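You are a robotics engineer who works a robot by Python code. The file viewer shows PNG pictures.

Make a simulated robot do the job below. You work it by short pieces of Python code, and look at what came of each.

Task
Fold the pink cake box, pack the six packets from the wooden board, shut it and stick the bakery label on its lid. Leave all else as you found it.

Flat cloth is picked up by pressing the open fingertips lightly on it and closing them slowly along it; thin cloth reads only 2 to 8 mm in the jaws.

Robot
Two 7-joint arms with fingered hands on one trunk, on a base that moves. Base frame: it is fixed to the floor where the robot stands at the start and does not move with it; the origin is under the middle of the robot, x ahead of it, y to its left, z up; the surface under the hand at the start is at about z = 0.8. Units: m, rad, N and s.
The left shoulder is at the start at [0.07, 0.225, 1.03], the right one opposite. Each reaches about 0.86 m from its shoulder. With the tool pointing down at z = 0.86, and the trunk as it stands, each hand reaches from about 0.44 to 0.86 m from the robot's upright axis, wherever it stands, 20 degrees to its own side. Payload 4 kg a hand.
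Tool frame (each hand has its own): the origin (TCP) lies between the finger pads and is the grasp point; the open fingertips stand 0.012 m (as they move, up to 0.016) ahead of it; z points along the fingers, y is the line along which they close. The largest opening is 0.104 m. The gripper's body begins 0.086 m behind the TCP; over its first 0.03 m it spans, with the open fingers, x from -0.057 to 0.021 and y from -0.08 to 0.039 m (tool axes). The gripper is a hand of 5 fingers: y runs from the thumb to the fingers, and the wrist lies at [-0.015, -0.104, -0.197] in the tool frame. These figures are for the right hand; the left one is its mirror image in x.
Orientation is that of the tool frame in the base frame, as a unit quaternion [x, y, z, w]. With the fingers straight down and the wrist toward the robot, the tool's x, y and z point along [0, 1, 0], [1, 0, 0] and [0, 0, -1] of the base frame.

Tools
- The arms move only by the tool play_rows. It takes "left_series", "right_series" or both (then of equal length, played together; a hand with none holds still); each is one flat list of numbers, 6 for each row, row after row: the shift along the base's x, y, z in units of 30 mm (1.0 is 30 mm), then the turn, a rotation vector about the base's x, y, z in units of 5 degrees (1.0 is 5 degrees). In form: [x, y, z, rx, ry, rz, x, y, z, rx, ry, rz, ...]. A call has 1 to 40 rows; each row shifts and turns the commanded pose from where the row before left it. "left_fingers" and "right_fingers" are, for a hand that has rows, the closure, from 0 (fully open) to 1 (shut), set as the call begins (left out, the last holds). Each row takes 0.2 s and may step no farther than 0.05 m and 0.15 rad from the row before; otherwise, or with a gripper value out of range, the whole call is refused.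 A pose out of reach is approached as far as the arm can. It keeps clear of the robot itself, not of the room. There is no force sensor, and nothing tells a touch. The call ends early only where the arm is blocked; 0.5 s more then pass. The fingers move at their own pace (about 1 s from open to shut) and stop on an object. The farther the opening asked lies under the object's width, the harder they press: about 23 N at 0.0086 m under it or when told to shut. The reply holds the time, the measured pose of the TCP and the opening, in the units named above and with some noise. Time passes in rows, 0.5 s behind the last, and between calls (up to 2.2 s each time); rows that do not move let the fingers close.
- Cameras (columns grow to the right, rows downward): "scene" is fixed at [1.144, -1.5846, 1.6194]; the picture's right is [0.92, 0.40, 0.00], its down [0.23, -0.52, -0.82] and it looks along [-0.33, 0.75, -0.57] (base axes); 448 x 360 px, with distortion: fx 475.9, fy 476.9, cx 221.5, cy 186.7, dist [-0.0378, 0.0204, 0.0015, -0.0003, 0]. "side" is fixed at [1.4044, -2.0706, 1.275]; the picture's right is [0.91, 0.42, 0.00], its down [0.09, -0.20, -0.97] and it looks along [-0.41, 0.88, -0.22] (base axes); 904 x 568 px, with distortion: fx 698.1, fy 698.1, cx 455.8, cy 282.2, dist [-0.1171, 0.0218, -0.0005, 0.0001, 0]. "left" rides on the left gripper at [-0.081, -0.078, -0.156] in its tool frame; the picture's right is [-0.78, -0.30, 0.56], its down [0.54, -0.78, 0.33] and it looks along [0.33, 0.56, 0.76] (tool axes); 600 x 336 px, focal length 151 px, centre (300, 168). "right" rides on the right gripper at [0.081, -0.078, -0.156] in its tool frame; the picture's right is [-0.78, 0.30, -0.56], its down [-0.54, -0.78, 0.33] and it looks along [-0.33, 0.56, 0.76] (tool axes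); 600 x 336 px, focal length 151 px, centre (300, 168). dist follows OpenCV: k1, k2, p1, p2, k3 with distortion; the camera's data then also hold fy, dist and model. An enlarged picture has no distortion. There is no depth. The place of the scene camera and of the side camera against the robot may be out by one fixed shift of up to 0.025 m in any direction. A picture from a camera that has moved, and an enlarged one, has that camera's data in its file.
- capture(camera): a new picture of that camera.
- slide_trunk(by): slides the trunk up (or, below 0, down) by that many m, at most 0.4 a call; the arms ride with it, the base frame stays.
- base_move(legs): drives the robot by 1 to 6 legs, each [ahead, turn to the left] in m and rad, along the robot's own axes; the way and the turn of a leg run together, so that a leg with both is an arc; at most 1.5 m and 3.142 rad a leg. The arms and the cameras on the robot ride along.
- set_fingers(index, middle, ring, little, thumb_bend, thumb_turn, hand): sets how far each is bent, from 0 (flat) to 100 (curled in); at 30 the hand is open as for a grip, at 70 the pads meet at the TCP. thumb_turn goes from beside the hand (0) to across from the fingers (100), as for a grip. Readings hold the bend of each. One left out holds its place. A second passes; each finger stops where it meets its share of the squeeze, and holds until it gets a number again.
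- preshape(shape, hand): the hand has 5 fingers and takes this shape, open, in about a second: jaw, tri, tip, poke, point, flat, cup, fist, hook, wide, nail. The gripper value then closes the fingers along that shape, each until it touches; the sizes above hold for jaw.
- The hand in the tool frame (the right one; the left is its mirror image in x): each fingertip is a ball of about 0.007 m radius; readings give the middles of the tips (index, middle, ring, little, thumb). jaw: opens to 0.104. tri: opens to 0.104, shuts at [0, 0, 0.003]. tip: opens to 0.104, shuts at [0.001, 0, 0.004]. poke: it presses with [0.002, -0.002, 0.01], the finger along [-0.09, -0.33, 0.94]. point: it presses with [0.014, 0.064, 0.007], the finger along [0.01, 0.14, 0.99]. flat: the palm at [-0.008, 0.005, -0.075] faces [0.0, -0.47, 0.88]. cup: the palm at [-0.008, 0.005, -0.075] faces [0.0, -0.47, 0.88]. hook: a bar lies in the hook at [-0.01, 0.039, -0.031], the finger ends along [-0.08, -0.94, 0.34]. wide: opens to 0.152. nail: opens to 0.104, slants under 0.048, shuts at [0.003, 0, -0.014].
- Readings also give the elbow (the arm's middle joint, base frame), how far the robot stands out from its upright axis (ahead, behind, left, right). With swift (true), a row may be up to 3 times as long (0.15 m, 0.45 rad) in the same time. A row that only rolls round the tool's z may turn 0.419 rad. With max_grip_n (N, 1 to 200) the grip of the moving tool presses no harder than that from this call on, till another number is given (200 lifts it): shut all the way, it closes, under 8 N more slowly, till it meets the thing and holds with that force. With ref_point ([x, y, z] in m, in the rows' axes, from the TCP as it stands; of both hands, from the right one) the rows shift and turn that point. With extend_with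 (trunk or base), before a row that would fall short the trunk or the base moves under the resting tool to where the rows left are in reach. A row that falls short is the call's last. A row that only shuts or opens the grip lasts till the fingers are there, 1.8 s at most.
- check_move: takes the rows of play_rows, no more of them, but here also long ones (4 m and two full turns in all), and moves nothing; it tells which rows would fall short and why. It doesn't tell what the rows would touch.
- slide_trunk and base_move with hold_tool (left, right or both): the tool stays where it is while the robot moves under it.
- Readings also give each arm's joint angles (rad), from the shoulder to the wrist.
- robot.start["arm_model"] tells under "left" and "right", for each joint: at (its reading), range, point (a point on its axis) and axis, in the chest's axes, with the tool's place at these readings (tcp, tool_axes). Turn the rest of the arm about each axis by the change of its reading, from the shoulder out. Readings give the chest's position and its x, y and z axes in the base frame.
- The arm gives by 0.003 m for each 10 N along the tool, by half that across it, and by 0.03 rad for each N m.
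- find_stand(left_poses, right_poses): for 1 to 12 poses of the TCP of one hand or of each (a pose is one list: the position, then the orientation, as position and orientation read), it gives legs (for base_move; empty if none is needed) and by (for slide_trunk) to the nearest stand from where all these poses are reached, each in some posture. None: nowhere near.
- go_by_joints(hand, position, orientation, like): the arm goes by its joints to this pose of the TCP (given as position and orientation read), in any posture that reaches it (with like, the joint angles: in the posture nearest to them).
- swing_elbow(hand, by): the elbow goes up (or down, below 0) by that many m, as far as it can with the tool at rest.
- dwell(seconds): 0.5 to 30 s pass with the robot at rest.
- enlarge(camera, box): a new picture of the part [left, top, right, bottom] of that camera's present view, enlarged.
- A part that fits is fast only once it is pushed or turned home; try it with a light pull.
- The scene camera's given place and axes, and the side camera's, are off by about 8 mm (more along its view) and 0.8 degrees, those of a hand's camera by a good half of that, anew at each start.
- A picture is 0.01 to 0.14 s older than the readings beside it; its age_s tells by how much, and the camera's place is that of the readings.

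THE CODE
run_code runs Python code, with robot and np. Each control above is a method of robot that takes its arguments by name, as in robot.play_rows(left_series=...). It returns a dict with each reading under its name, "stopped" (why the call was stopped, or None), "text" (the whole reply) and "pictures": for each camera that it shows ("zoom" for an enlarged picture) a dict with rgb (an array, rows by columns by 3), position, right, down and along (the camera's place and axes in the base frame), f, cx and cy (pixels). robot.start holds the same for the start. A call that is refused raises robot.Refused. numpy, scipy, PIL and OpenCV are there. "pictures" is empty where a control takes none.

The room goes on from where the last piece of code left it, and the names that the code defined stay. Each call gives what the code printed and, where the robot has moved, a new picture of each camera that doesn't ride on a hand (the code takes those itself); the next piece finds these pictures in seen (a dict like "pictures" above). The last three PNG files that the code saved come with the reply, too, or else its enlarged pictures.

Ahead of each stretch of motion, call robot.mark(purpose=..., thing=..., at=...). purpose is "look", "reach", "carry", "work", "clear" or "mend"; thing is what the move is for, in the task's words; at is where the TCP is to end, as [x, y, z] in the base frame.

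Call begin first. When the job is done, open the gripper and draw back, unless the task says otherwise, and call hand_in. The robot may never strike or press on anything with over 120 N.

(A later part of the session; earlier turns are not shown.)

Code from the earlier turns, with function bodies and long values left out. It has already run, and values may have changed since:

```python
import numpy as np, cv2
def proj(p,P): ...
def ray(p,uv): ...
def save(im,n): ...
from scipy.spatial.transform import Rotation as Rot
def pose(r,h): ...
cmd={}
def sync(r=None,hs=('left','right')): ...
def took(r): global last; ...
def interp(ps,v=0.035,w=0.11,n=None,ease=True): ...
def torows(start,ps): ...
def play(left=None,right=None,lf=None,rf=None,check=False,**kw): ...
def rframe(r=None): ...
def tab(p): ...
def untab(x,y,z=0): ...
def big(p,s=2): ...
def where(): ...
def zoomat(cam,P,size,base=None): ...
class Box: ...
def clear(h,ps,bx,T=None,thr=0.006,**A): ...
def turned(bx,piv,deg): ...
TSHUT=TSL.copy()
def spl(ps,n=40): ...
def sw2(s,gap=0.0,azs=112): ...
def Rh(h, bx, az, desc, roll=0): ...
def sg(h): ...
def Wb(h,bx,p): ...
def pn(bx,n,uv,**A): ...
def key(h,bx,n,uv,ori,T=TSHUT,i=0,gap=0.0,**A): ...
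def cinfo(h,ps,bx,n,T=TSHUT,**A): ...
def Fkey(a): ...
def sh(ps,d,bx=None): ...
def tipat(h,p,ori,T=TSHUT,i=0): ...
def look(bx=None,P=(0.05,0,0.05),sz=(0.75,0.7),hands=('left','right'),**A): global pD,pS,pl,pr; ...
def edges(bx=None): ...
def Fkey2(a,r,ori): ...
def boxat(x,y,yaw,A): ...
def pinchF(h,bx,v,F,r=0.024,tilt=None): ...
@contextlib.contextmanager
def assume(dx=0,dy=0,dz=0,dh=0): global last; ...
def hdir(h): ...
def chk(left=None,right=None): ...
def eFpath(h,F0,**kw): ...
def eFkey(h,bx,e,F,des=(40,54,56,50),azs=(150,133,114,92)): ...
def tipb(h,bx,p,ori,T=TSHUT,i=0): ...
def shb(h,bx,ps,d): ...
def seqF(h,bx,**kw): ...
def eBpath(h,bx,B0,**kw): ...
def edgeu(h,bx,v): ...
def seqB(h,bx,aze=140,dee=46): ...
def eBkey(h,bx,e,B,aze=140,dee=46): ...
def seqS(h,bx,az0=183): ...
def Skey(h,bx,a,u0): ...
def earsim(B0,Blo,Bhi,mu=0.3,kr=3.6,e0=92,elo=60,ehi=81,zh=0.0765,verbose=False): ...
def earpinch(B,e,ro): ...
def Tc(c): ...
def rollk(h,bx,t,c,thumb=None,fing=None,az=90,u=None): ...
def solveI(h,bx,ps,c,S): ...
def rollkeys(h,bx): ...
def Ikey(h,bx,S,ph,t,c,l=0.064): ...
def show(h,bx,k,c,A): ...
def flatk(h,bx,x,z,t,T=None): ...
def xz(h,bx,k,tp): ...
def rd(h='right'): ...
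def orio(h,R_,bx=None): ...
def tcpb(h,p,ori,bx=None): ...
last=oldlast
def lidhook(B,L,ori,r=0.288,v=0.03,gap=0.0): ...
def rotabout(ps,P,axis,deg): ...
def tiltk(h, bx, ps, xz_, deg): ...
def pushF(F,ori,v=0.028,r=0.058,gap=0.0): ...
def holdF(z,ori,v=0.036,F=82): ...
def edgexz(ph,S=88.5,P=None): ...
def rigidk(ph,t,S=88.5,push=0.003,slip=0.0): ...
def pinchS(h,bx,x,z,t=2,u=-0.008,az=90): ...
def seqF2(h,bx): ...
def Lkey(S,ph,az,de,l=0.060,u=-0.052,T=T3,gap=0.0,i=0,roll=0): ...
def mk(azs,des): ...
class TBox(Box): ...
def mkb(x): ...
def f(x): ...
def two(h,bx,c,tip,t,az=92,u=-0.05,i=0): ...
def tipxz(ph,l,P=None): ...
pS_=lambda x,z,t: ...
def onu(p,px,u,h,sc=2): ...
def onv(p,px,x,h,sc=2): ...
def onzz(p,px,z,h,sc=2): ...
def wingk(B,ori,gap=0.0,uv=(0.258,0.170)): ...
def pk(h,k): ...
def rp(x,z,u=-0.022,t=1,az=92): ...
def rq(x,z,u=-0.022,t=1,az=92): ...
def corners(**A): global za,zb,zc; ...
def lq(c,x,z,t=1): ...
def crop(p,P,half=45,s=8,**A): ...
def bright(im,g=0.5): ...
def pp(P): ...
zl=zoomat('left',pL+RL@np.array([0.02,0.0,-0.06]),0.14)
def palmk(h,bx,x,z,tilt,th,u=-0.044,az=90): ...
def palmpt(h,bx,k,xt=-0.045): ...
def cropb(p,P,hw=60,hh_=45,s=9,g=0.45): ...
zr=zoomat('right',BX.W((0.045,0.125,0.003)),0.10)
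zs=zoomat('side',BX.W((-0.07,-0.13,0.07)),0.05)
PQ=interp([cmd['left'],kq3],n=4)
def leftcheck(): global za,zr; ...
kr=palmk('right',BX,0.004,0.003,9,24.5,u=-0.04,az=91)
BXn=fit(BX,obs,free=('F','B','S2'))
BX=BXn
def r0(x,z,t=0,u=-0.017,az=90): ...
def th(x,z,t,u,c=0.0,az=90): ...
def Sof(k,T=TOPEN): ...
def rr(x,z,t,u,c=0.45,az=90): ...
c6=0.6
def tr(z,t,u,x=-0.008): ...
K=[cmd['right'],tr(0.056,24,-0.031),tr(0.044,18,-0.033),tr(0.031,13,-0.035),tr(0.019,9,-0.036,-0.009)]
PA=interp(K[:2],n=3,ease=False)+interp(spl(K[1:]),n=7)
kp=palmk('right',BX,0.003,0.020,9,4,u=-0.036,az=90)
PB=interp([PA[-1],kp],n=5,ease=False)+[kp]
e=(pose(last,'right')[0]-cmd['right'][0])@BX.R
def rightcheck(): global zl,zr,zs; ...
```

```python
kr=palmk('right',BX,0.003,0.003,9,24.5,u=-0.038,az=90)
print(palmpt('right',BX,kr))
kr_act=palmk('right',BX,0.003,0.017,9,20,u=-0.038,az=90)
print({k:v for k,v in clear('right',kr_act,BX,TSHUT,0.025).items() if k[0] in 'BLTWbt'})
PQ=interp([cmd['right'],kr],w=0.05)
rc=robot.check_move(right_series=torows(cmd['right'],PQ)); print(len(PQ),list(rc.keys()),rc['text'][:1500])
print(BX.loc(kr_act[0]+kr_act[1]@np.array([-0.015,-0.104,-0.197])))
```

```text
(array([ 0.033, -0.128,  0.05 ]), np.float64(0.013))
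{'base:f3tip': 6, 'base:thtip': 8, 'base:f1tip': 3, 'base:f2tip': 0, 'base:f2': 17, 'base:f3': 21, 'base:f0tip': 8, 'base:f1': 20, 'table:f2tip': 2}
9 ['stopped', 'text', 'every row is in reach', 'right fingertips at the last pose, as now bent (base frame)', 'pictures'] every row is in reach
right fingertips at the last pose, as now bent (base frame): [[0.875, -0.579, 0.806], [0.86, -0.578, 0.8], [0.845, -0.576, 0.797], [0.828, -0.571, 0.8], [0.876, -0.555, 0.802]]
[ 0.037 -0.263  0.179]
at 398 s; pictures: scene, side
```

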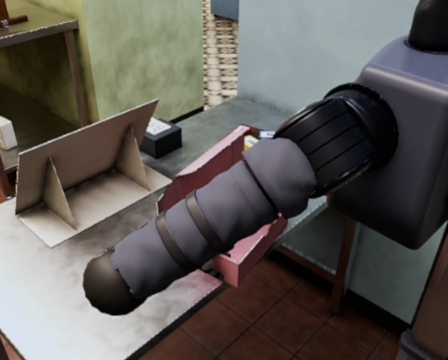

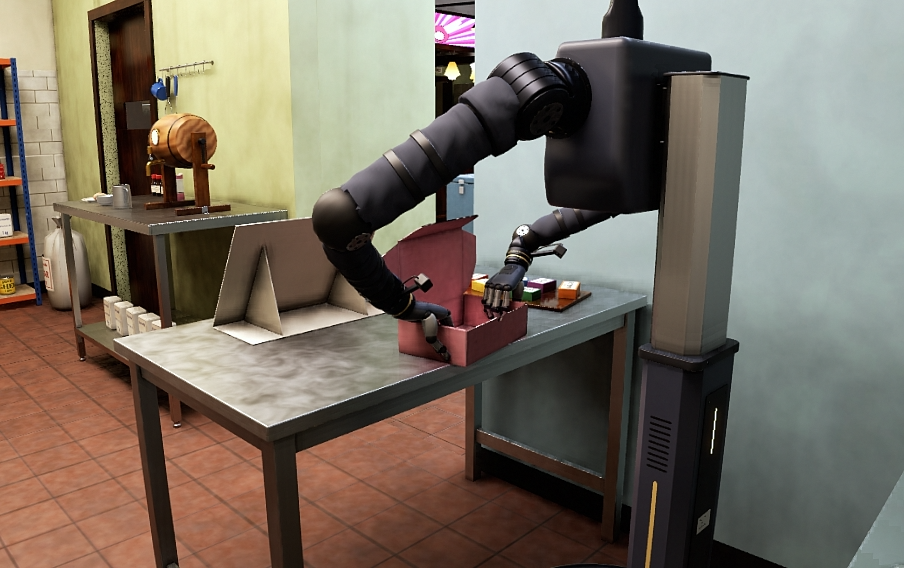

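```python
c=proj(zs,BX.W((0.045,-0.126,0.005))[None])[0]; x,y=int(c[0]),int(c[1])
ps=(x-70+215/8-0.5,y-30+(777-480)/8-0.5); plx=((500-0.45)/1.9,(455-0.45)/1.9)
O,d=ray(zs,np.array(ps)); O2,d2=ray(zl,np.array(plx))
for z in (0.001,0.002,0.003):
    print(z,BX.loc(O+d*((BX.W((0,0,z))[2]-O[2])/d[2])).round(4),BX.loc(O2+d2*((BX.W((0,0,z))[2]-O2[2])/d2[2])).round(4))
# the F hinge foot and inner wall corners in the left picture
for nm,px in [('front foot corner of inner wall',(1078,172)),('F-floor corner',(1088,142)),('back foot',(403,490))]:
    O2,d2=ray(zl,np.array(px)/1.9)
    for z in (0.001,0.004): print(nm,z,BX.loc(O2+d2*((BX.W((0,0,z))[2]-O2[2])/d2[2])).round(4))
zl2=zoomat('left',BX.W((-0.06,-0.125,0.005)),0.10); save(cropb(zl2,BX.W((-0.06,-0.125,0.005)),80,45,7,0.55),'a')
```

```text
0.001 [ 0.062 -0.12   0.001] [ 0.061 -0.126  0.001]
0.002 [ 0.06  -0.117  0.002] [ 0.06  -0.124  0.002]
0.003 [ 0.059 -0.114  0.003] [ 0.059 -0.122  0.003]
front foot corner of inner wall 0.001 [-0.077 -0.126  0.001]
front foot corner of inner wall 0.004 [-0.077 -0.12   0.004]
F-floor corner 0.001 [-0.082 -0.137  0.001]
F-floor corner 0.004 [-0.082 -0.13   0.004]
back foot 0.001 [ 0.085 -0.131  0.001]
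back foot 0.004 [ 0.082 -0.125  0.004]
at 398 s; pictures: a.png
```

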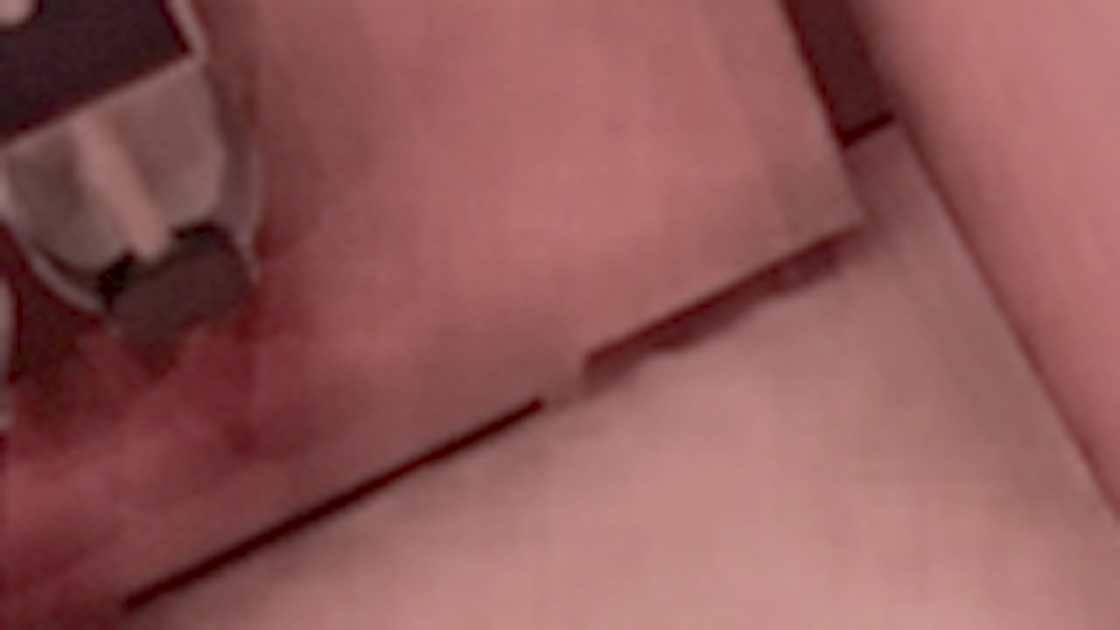

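```python
k1=palmk('right',BX,-0.001,0.0235,17,4,u=-0.036,az=90)
PQ=interp([cmd['right'],k1],n=4)+[k1]
print(chk(None,PQ))
robot.mark(purpose='work',thing='right inner wall of the cake box, pressing it out against the ears',at=k1[0].round(3).tolist())
r=play(None,PQ); rd('right'); rd('left')
zl2=zoomat('left',BX.W((-0.06,-0.125,0.005)),0.10); save(cropb(zl2,BX.W((-0.06,-0.125,0.005)),80,45,7,0.55),'a')
zs=zoomat('side',BX.W((0.0,-0.13,0.06)),0.06)
save(np.vstack([np.hstack([cropb(zs,BX.W((0.075,-0.13,0.07)),35,30,8,0.6),cropb(zs,BX.W((-0.075,-0.13,0.07)),35,30,8,0.6)]),cropb(zs,BX.W((0.045,-0.126,0.005)),70,30,8,0.5)]),'c')
```

```text
every row is in reach
right pos [ 0.87  -0.567  0.826] err mm [-1.4 -2.7  0.8] rot [0.5 0.1 0.3] w 0.0091 q [ 0.73  0.73 -1.33  1.33 -1.03  1.01  1.46] elb [ 1.136 -0.349  1.131]
[70.0, 70.0, 69.0, 68.0, 64.0, 100.0] x,z: [(0.01, 0.024), (0.011, 0.023), (0.011, 0.026), (0.01, 0.037), (-0.008, 0.021)] u [-0.043 -0.025 -0.007  0.008 -0.035] err [1.  2.9 0.8]
[68.0, 68.0, 69.0, 69.0, 67.0, 100.0] x,z: [(0.014, 0.018), (0.015, 0.013), (0.015, 0.011), (0.015, 0.016), (-0.004, 0.015)] u [-0.047 -0.033 -0.014  0.003 -0.043] err [ 3.3 -2.3  7.8]
at 399 s; pictures: scene, side, a.png, c.png
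```

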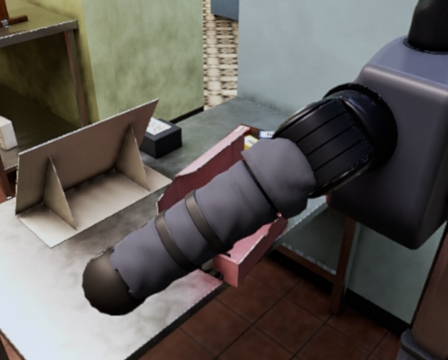

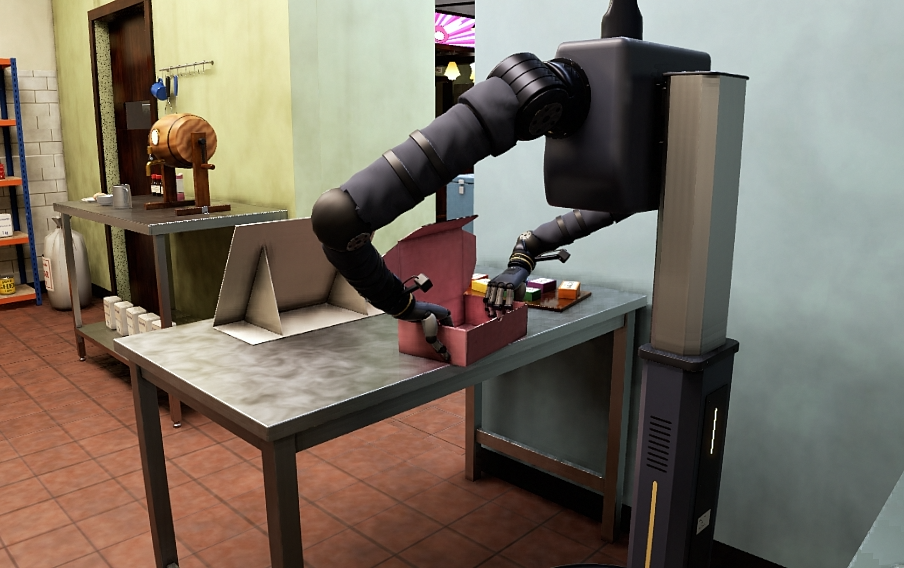

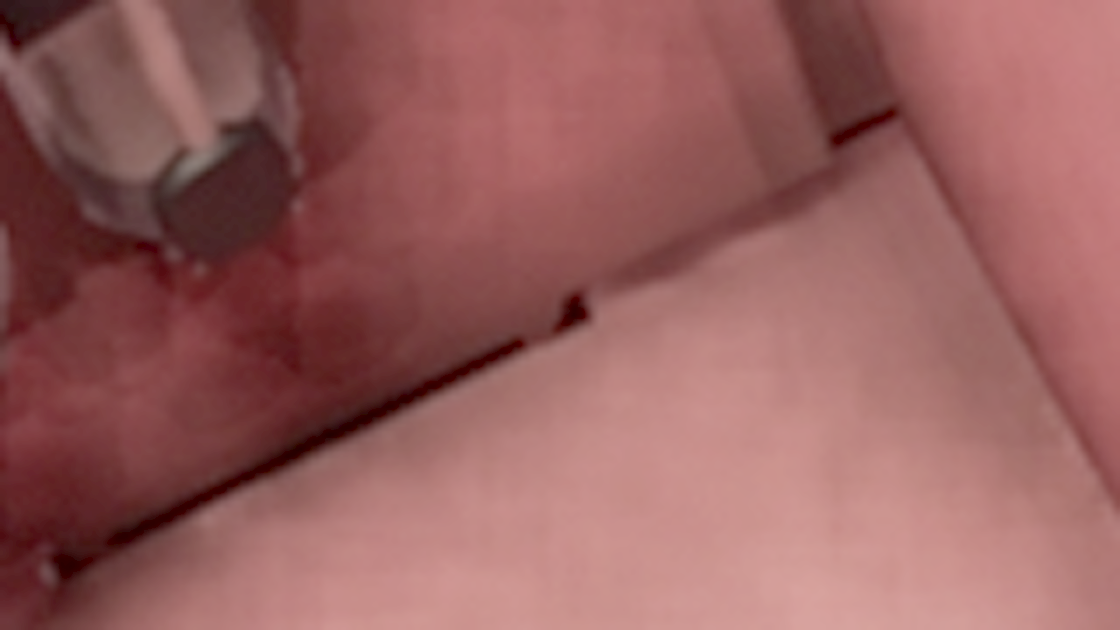

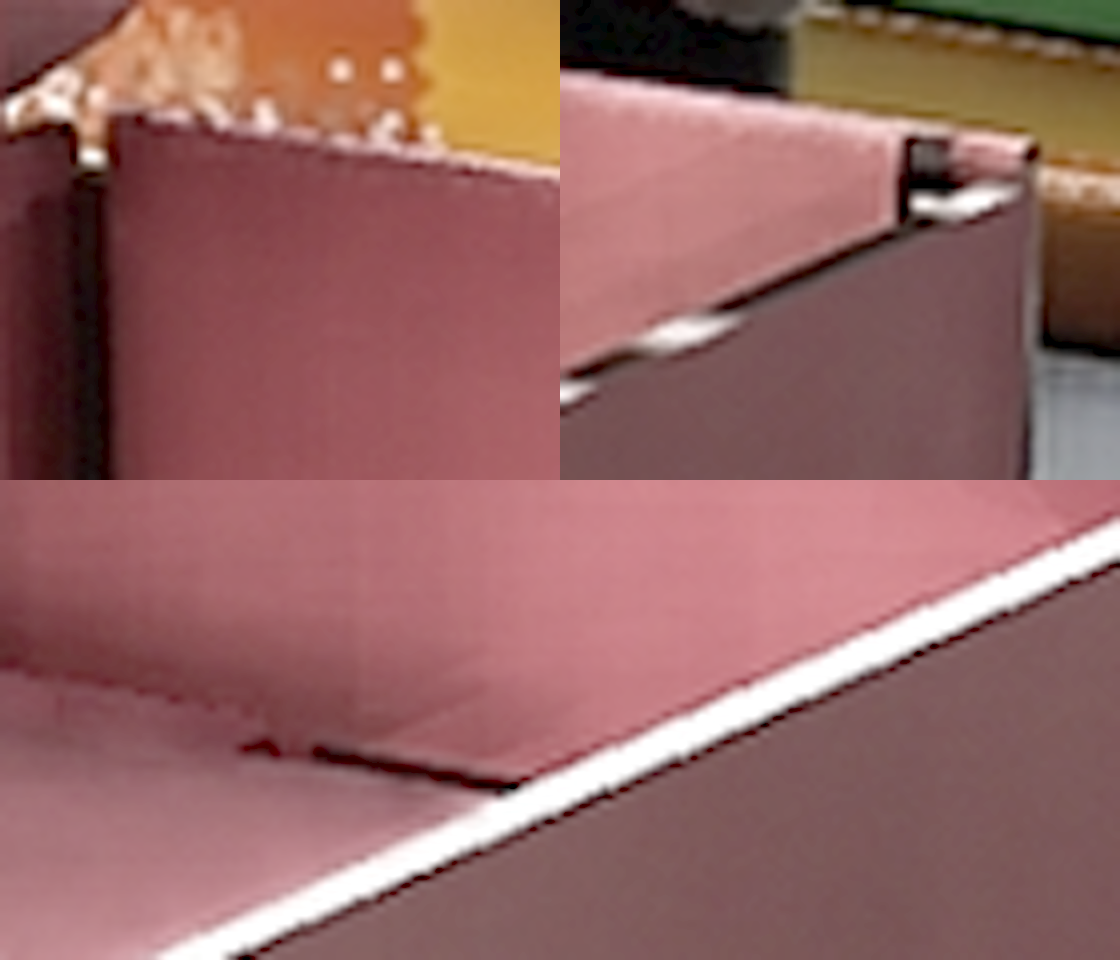

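```python
kr=palmk('right',BX,0.001,0.006,12,24.5,u=-0.037,az=90)
print(palmpt('right',BX,kr))
PQ=interp([cmd['right'],kr],w=0.05); print(len(PQ),chk(None,PQ))
robot.mark(purpose='work',thing='right inner wall of the cake box, pressing its top down',at=kr[0].round(3).tolist())
r=play(None,PQ); rd('right'); rd('left'); print(palmpt('right',BX,pose(last,'right')))
zl2=zoomat('left',BX.W((-0.06,-0.125,0.005)),0.10); save(cropb(zl2,BX.W((-0.06,-0.125,0.005)),80,45,7,0.55),'a')
zs=zoomat('side',BX.W((0.0,-0.13,0.06)),0.06)
save(np.vstack([np.hstack([cropb(zs,BX.W((0.075,-0.13,0.07)),35,30,8,0.6),cropb(zs,BX.W((-0.075,-0.13,0.07)),35,30,8,0.6)]),cropb(zs,BX.W((0.045,-0.126,0.005)),70,30,8,0.5)]),'c')
```

```text
(array([ 0.033, -0.128,  0.051]), np.float64(0.018))
9 every row is in reach
right pos [ 0.868 -0.567  0.823] err mm [-3.5 -0.5 15.8] rot [1.  3.4 1.4] w 0.008 q [ 0.86  0.56 -1.43  1.08 -1.03  1.25  1.67] elb [ 1.071 -0.376  1.13 ]
[70.0, 71.0, 70.0, 69.0, 64.0, 100.0] x,z: [(0.008, 0.024), (0.009, 0.018), (0.011, 0.015), (0.011, 0.02), (-0.008, 0.02)] u [-0.042 -0.025 -0.008  0.01  -0.036] err [ 3.4  1.  15.8]
[68.0, 68.0, 69.0, 69.0, 67.0, 100.0] x,z: [(0.014, 0.018), (0.015, 0.013), (0.015, 0.011), (0.014, 0.016), (-0.004, 0.016)] u [-0.048 -0.034 -0.015  0.003 -0.043] err [ 3.  -2.3  7.9]
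(array([ 0.034, -0.128,  0.072]), np.float64(0.015))
at 401 s; pictures: scene, side, a.png, c.png
```

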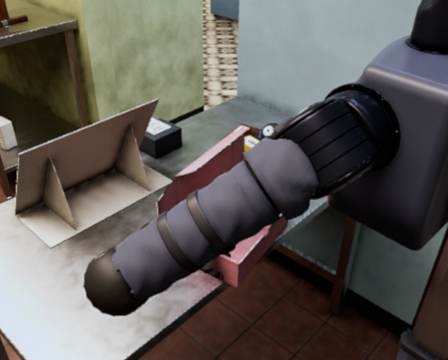

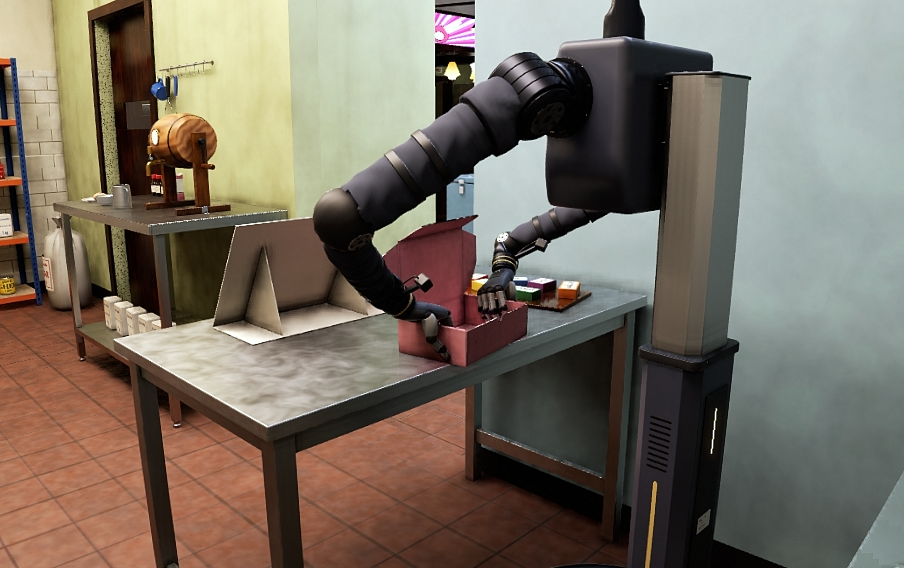

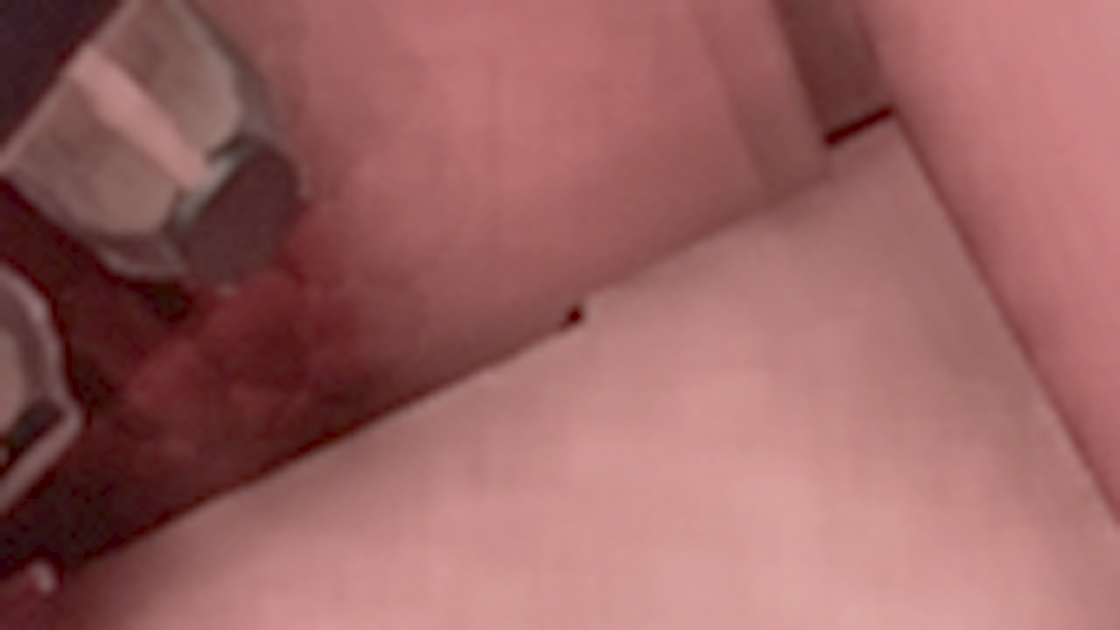

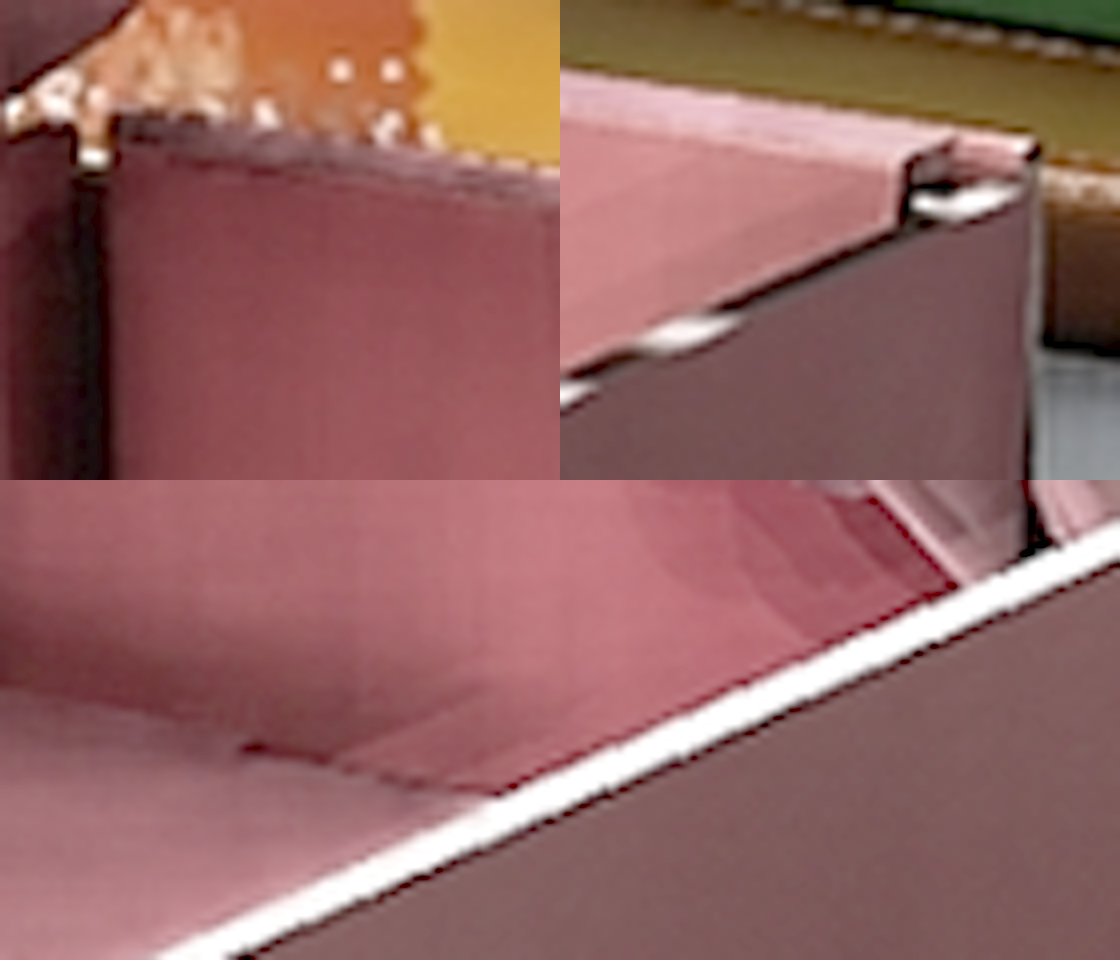

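```python
BX.A.update(S2=90,P2=90,I2=90,F=90,B=90)
where()
mL,mR=pose(last,'left'),pose(last,'right')
hd=last['robot x, y, heading'][2]
dyaw=np.degrees(hd)-BX.yaw; dyaw=(dyaw+180)%360-180; print(dyaw)
def mv(k,deg,dz,dp=(0,0,0)): 
    q=rotabout(k,BX.o,[0,0,1],deg); return (q[0]+[0,0,dz]+np.array(dp),q[1])
KL=[cmd['left'],mv(mL,0,0.001),mv(mL,dyaw*0.3,0.009),mv(mL,dyaw,0.012)]; KR=[cmd['right'],mv(mR,0,0.001),mv(mR,dyaw*0.3,0.009),mv(mR,dyaw,0.012)]
PL=interp(KL[:2],n=3,ease=False)+[mv(mL,dyaw*f,z) for f,z in [(0.05,0.005),(0.25,0.009),(0.55,0.011),(0.85,0.012),(1,0.012)]]
PR=interp(KR[:2],n=3,ease=False)+[mv(mR,dyaw*f,z) for f,z in [(0.05,0.005),(0.25,0.009),(0.55,0.011),(0.85,0.012),(1,0.012)]]
print(chk(PL,PR))
rp_=np.array(last['robot x, y, heading'][:2]); Rz=Rot.from_euler('z',hd).as_matrix()
rel=Rz.T@(BX.o-np.r_[rp_,0]); print('box rel',rel)
for a,t in [(0.14,-10),(0.15,-9),(0.13,-10)]:
    tr_=np.radians(t); d=np.array([a*np.sin(tr_)/tr_,a*(1-np.cos(tr_))/tr_,0]); p2=np.r_[rp_,0]+Rz@d; R2=Rot.from_euler('z',hd+tr_).as_matrix()
    print(a,t,'robot',tab(p2),'box',tab(p2+R2@rel),'hd',np.degrees(hd+tr_)+19.2)
```

```text
-12.523665361612075
every row is in reach
box rel [ 0.417 -0.001  0.801]
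0.14 -10 robot [ 1.275 -0.383] box [ 0.867 -0.295] hd 167.90930925123803
0.15 -9 robot [ 1.265 -0.383] box [ 0.856 -0.302] hd 168.90930925123803
0.13 -10 robot [ 1.285 -0.384] box [ 0.877 -0.296] hd 167.90930925123803
at 401 s; pictures: scene, side
```

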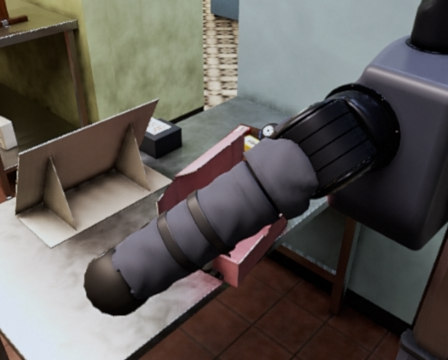

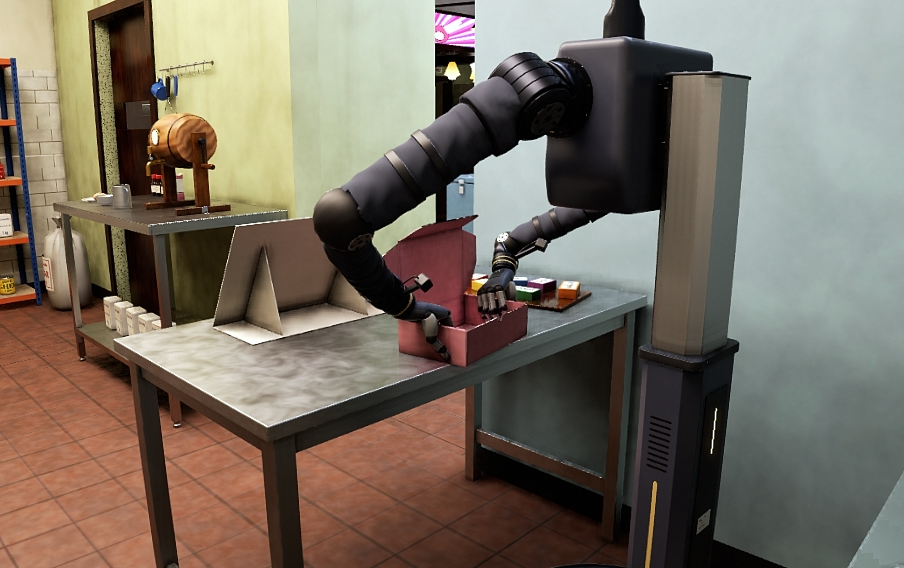

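```python
robot.mark(purpose='carry',thing='cake box, onto the table beside the board',at=untab(0.93,-0.17,0.82).round(3).tolist())
r=play(PL,PR)
relL=pose(last,'left'); relR=pose(last,'right')
o0,Q0=rframe()
r=took(robot.base_move(legs=[[0.14,np.radians(-10)]])); print(r['text'][:60],where()); sync()
o1,Q1=rframe()
# box pose carried along
b=turned(BX,(0,0,0),dyaw); Rm=Q1@Q0.T; on=o1+Rm@(np.r_[b.o[:2],0]-o0)
BX=Box(np.r_[on[:2],BX.o[2]],b.yaw+np.degrees(np.arctan2(Rm[1,0],Rm[0,0])),BX.A); print(tab(BX.o),BX.yaw+19.2)
rd('left'); rd('right')
if not r['stopped']:
    r=play(interp([cmd['left'],(cmd['left'][0]+[0,0,-0.013],cmd['left'][1])],n=3),interp([cmd['right'],(cmd['right'][0]+[0,0,-0.013],cmd['right'][1])],n=3))
rd('left'); rd('right')
look(BX)
```

```text
left pos [ 0.806 -0.826  0.829] err mm [-0.4  1.7 -1.1] rot [-0.1 -0.5  0.1] w 0.0102 q [ 0.77  0.76 -1.41  1.43 -1.13  1.    1.88] elb [ 0.816 -1.158  1.138]
right pos [ 0.892 -0.582  0.836] err mm [-1.7 -0.   0.5] rot [ 0.2 -0.2  0. ] w 0.0072 q [ 0.78  0.75 -1.42  1.41 -1.05  0.98  1.88] elb [ 1.131 -0.339  1.142]
t: 405.1
left_position: [0.6896, -0.6971, 0.8293]
left_orien (array([ 1.277, -0.38 ]), np.float64(167.89918445640205))
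[ 0.868 -0.296] -191.9891008541906
[68.0, 68.0, 69.0, 69.0, 67.0, 100.0] x,z: [(0.015, 0.029), (0.015, 0.023), (0.015, 0.021), (0.015, 0.026), (-0.003, 0.026)] u [-0.047 -0.033 -0.014  0.003 -0.042] err [0. 0. 0.]
[70.0, 70.0, 70.0, 69.0, 64.0, 100.0] x,z: [(0.008, 0.034), (0.01, 0.027), (0.011, 0.025), (0.011, 0.03), (-0.009, 0.031)] u [-0.04  -0.022 -0.006  0.012 -0.034] err [0. 0. 0.]
left pos [ 0.688 -0.696  0.819] err mm [-1.6  1.1  2.9] rot [ 0.6  0.6 -0.1] w 0.0099 q [ 0.76  0.74 -1.41  1.4  -1.13  0.99  1.84] elb [ 0.643 -1.018  1.135]
right pos [ 0.817 -0.469  0.824] err mm [0.1 0.4 3.1] rot [0.5 0.4 0.5] w 0.0059 q [ 0.77  0.73 -1.42  1.37 -1.06  0.97  1.85] elb [ 1.09  -0.278  1.135]
[68.0, 68.0, 69.0, 69.0, 67.0, 100.0] x,z: [(0.015, 0.019), (0.015, 0.014), (0.016, 0.012), (0.015, 0.017), (-0.003, 0.016)] u [-0.045 -0.031 -0.012  0.005 -0.04 ] err [ 1.9 -0.1  2.9]
[70.0, 70.0, 70.0, 70.0, 65.0, 100.0] x,z: [(0.008, 0.024), (0.009, 0.018), (0.01, 0.015), (0.01, 0.022), (-0.009, 0.021)] u [-0.04  -0.022 -0.006  0.011 -0.034] err [ 0.1 -0.4  3.1]
at 406 s; pictures: scene, side, a.png, b.png, c.png
```

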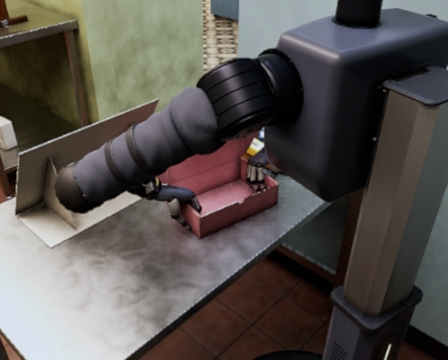

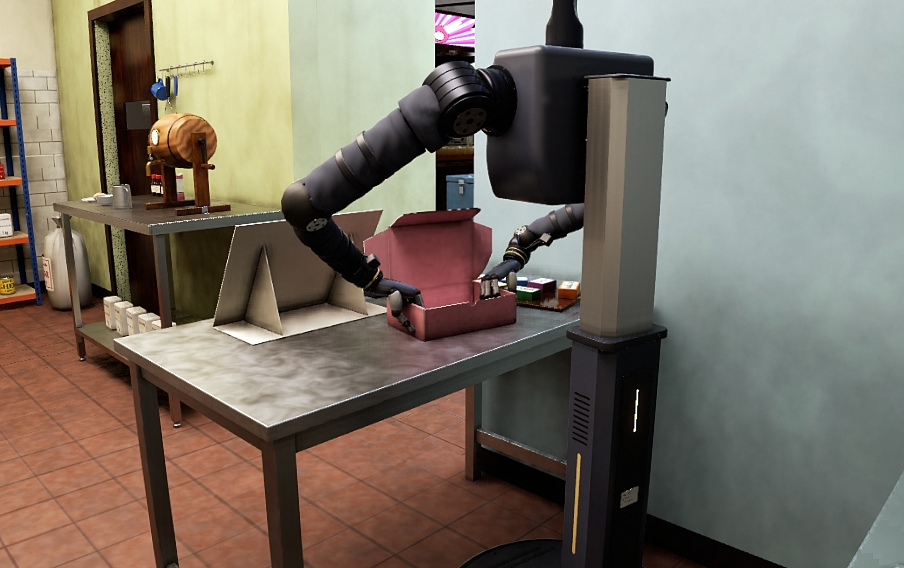

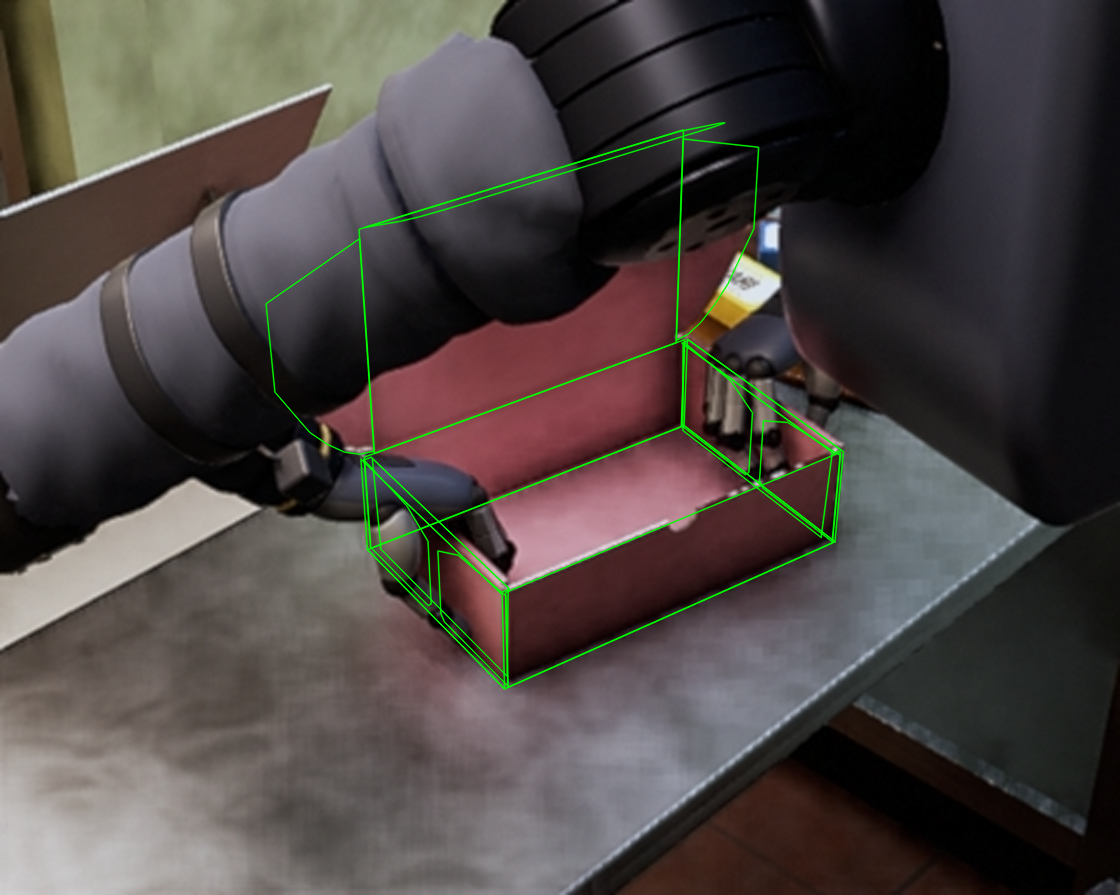

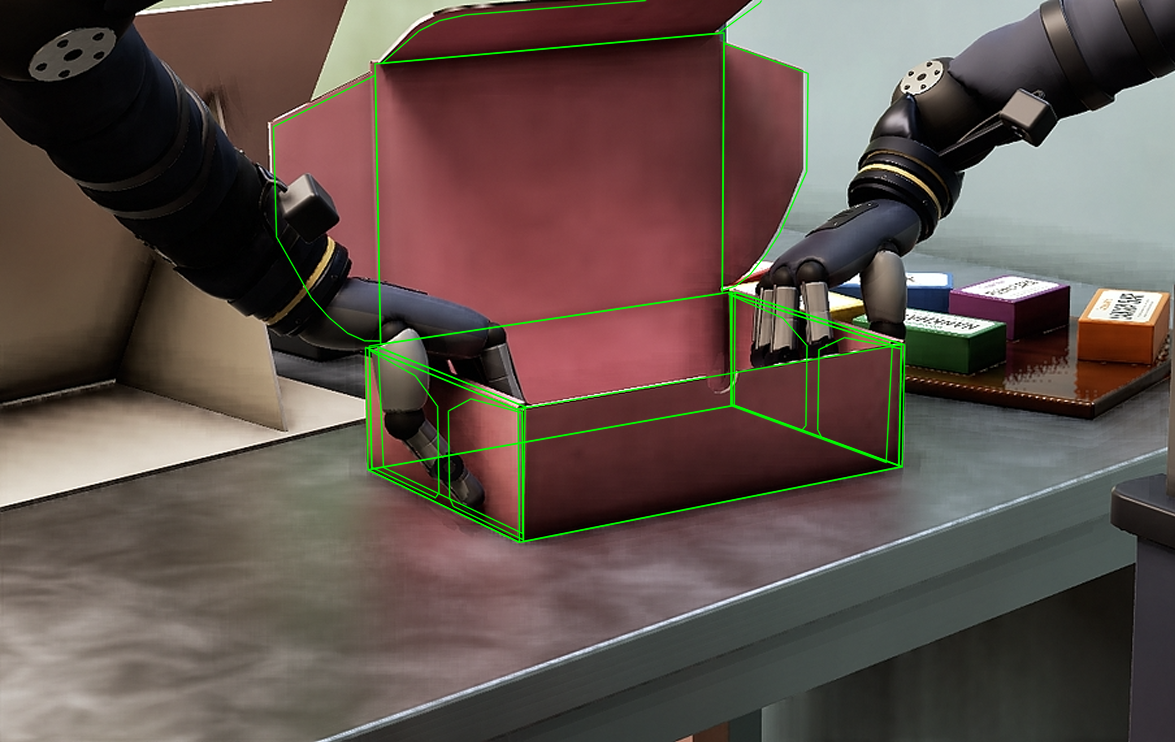

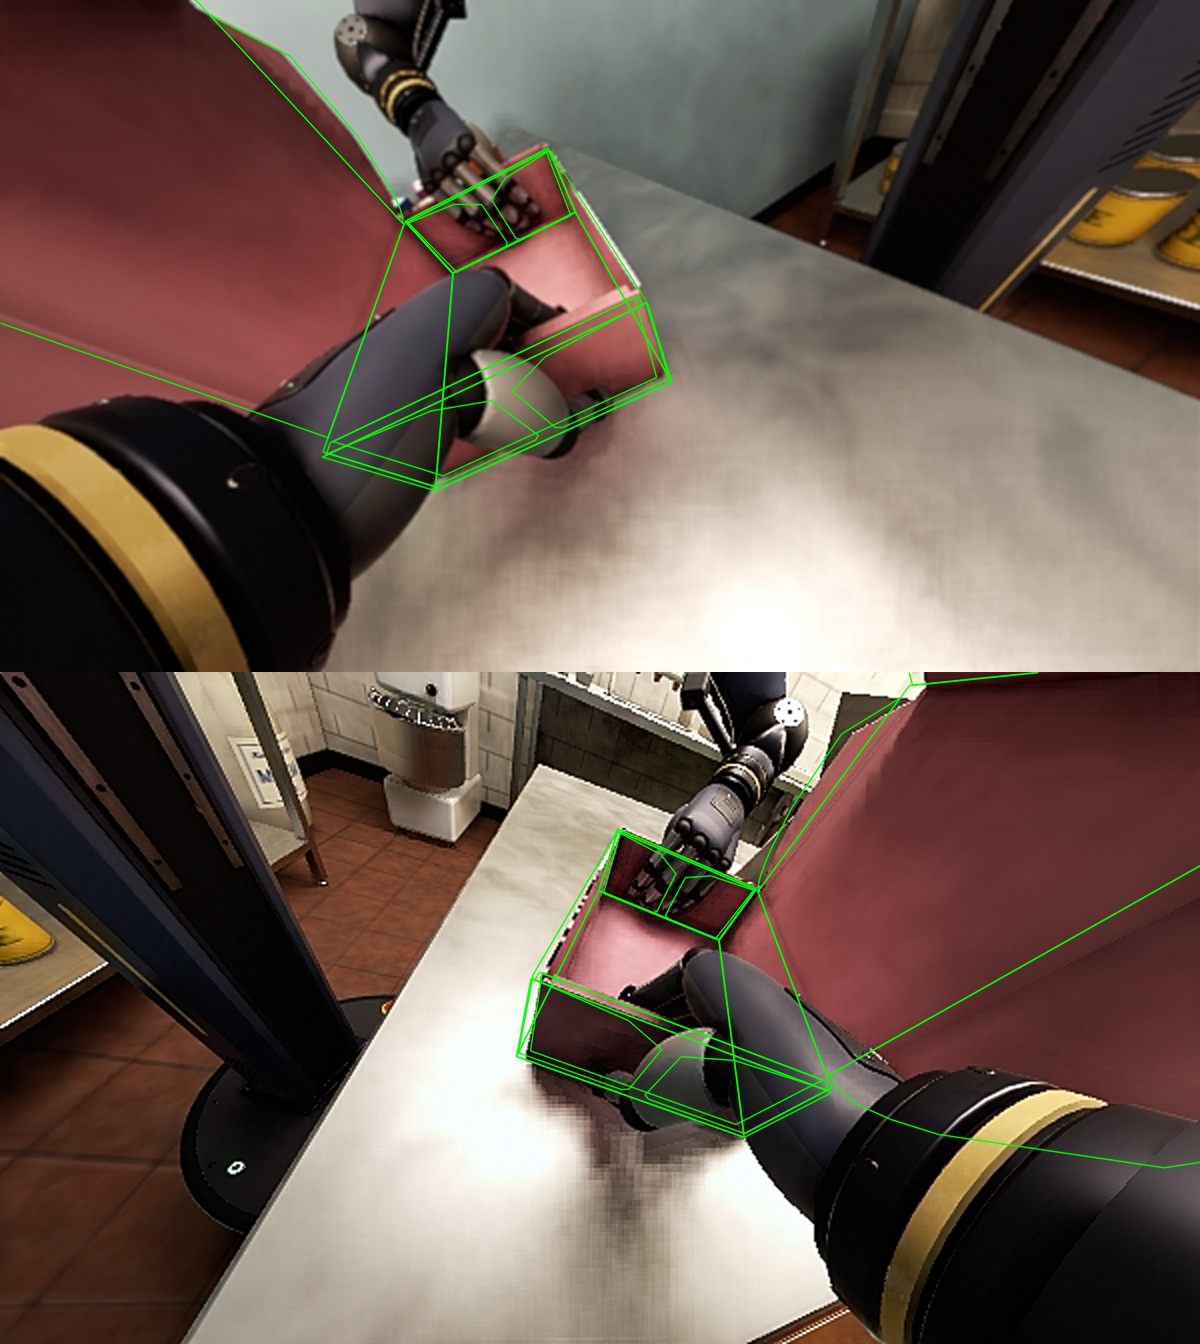

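```python
pz=zoomat('side',BXn.W((-0.04,-0.16,0.03)),0.1)
def ond(p,px,s,z): 
    O,d=ray(p,(np.array(px,float)-(s-1)/2)/s); return O+d*((z-O[2])/d[2])
PK0={'yellow':([(238,87),(350,70),(522,117),(413,136)],((413,136),(413,203))),'green':([(487,146),(558,120),(775,152),(708,181)],((708,181),(708,250))),'purple':([(669,94),(776,65),(893,82),(790,113)],((790,113),(790,187))),'orange':([(908,150),(948,89),(1080,96),(1050,158)],((1050,158),(1048,231)))}
for n,(top,(a,b)) in PK0.items():
    Pb=ond(pz,b,1.3,0.812); O,d=ray(pz,(np.array(a)-0.15)/1.3); t=np.linalg.norm((Pb-O)[:2])/np.linalg.norm(d[:2]); zt=O[2]+d[2]*t
    C=np.array([tab(ond(pz,q,1.3,zt)) for q in top]); print(n,round(zt-0.812,3),C.mean(0).round(3),np.linalg.norm(C-np.roll(C,-1,0),axis=1).round(3),np.degrees(np.arctan2(*(C[1]-C[0])[::-1])).round(0),np.degrees(np.arctan2(*(C[2]-C[1])[::-1])).round(0))
mL,mR=cmd['left'],cmd['right']
KL=[mL,palmk('left',BX,0.003,0.03,9,18,u=-0.044),palmk('left',BX,0.0,0.075,7,8,u=-0.04),palmk('left',BX,-0.02,0.112,4,0,u=-0.036),tcpb('left',(-0.03,0.20,0.125),(95,58,0))]
KR=[mR,palmk('right',BX,0.001,0.035,12,19,u=-0.036),palmk('right',BX,0.0,0.078,8,8,u=-0.036),palmk('right',BX,-0.02,0.118,4,0,u=-0.036),tcpb('right',(-0.035,0.22,0.15),(105,60,0)),tcpb('right',(-0.03,0.29,0.15),(120,60,0))]
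PL=[mL]*2+interp(spl(KL),v=0.03,w=0.09); PR=[mR]*2+interp(spl(KR),v=0.03,w=0.09)
print(len(PL),len(PR),chk(PL,PR))
for k in PL[2:]: print('L',pk('left',k),clear('left',k,BX,Tc(0.45),0.012))
for k in PR[2:]: print('R',pk('right',k),clear('right',k,BX,Tc(0.3),0.012))
print(tab(PR[-1][0]))
```

```text
yellow 0.025 [ 0.733 -0.001] [0.053 0.1   0.052 0.101] 79.0 -9.0
green 0.025 [0.848 0.004] [0.051 0.089 0.053 0.09 ] 99.0 9.0
purple 0.028 [0.833 0.111] [0.068 0.05  0.069 0.052] 92.0 8.0
orange 0.027 [0.921 0.124] [0.104 0.049 0.104 0.05 ] 118.0 30.0
10 14 every row is in reach
L ([-0.043, 0.129, 0.022], [65.0, 49.0, 29.0]) {'base:f1tip': 9, 'base:f2tip': 8, 'eB1:palm': 10, 'eB1:f3': 11, 'S1:palm': 4, 'S1:f3': 8, 'P1:palm': 3, 'P1:f3': 3, 'I1:palm': 3, 'I1:f3': 3, 'table:thtip': 6}
L ([-0.044, 0.13, 0.04], [70.0, 51.0, 25.0]) {}
L ([-0.042, 0.131, 0.061], [75.0, 53.0, 19.0]) {}
L ([-0.039, 0.134, 0.081], [80.0, 55.0, 12.0]) {}
L ([-0.037, 0.144, 0.103], [86.0, 57.0, 5.0]) {}
L ([-0.035, 0.162, 0.117], [91.0, 58.0, -0.0]) {}
L ([-0.031, 0.187, 0.124], [94.0, 58.0, -0.0]) {}
L ([-0.03, 0.2, 0.125], [95.0, 58.0, -0.0]) {}
R ([-0.036, -0.131, 0.033], [68.0, 47.0, 29.0]) {'S2:f3': 10, 'P2:f3': 6, 'I2:f3': 6}
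R ([-0.036, -0.132, 0.052], [72.0, 50.0, 23.0]) {}
R ([-0.036, -0.132, 0.07], [77.0, 52.0, 17.0]) {}
R ([-0.036, -0.135, 0.09], [82.0, 55.0, 10.0]) {}
R ([-0.036, -0.148, 0.112], [88.0, 58.0, 3.0]) {}
R ([-0.036, -0.165, 0.129], [94.0, 59.0, 0.0]) {}
R ([-0.036, -0.187, 0.142], [98.0, 59.0, 0.0]) {}
R ([-0.035, -0.211, 0.149], [103.0, 60.0, 0.0]) {}
R ([-0.034, -0.233, 0.15], [108.0, 60.0, -0.0]) {}
R ([-0.033, -0.256, 0.15], [113.0, 60.0, -0.0]) {}
R ([-0.031, -0.278, 0.15], [118.0, 60.0, 0.0]) {}
R ([-0.03, -0.29, 0.15], [120.0, 60.0, 0.0]) {}
[ 0.957 -0.019]
at 406 s; pictures: scene, side, 1010_zoom.png
```

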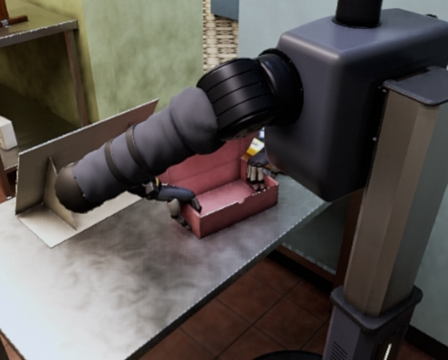

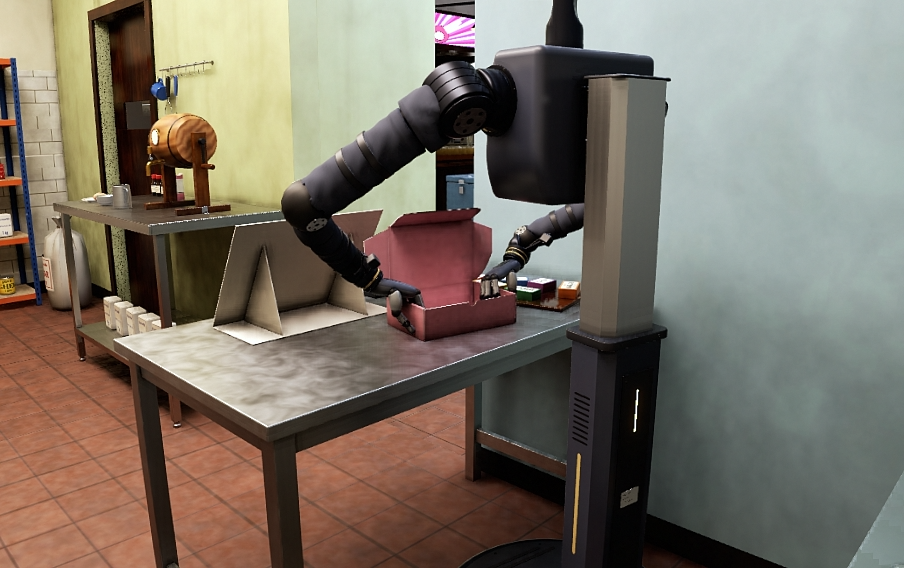

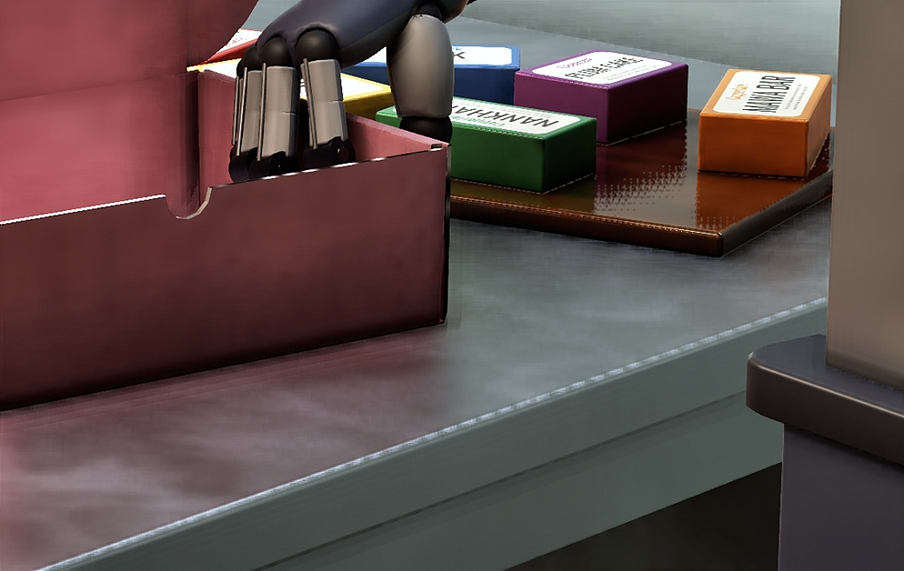

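```python
KR=KR[:4]+[tcpb('right',(-0.025,0.22,0.145),(100,60,0)),tcpb('right',(0.015,0.29,0.14),(110,60,0))]
PR=[mR]*2+interp(spl(KR),v=0.03,w=0.09)
print(chk(PL,PR))
robot.mark(purpose='clear',thing='side walls of the cake box',at=PR[-1][0].round(3).tolist())
r=play(PL,PR,lf=0.45,rf=0.3)
look(BX)
```

```text
every row is in reach
left pos [ 0.644 -0.753  0.927] err mm [ 0.2 -1.2  0.7] rot [ 0.2  0.  -0.1] w 0.0566 q [ 0.84  1.19 -1.38  1.96 -1.36  0.74  2.1 ] elb [ 0.654 -1.13   1.228]
right pos [ 0.86  -0.31   0.944] err mm [ 1.  -0.7  2.3] rot [0.2 0.  0.4] w 0.0744 q [ 0.91  1.29 -1.38  1.84 -1.26  0.72  2.13] elb [ 1.221 -0.236  1.255]
at 411 s; pictures: scene, side, a.png, b.png, c.png
```

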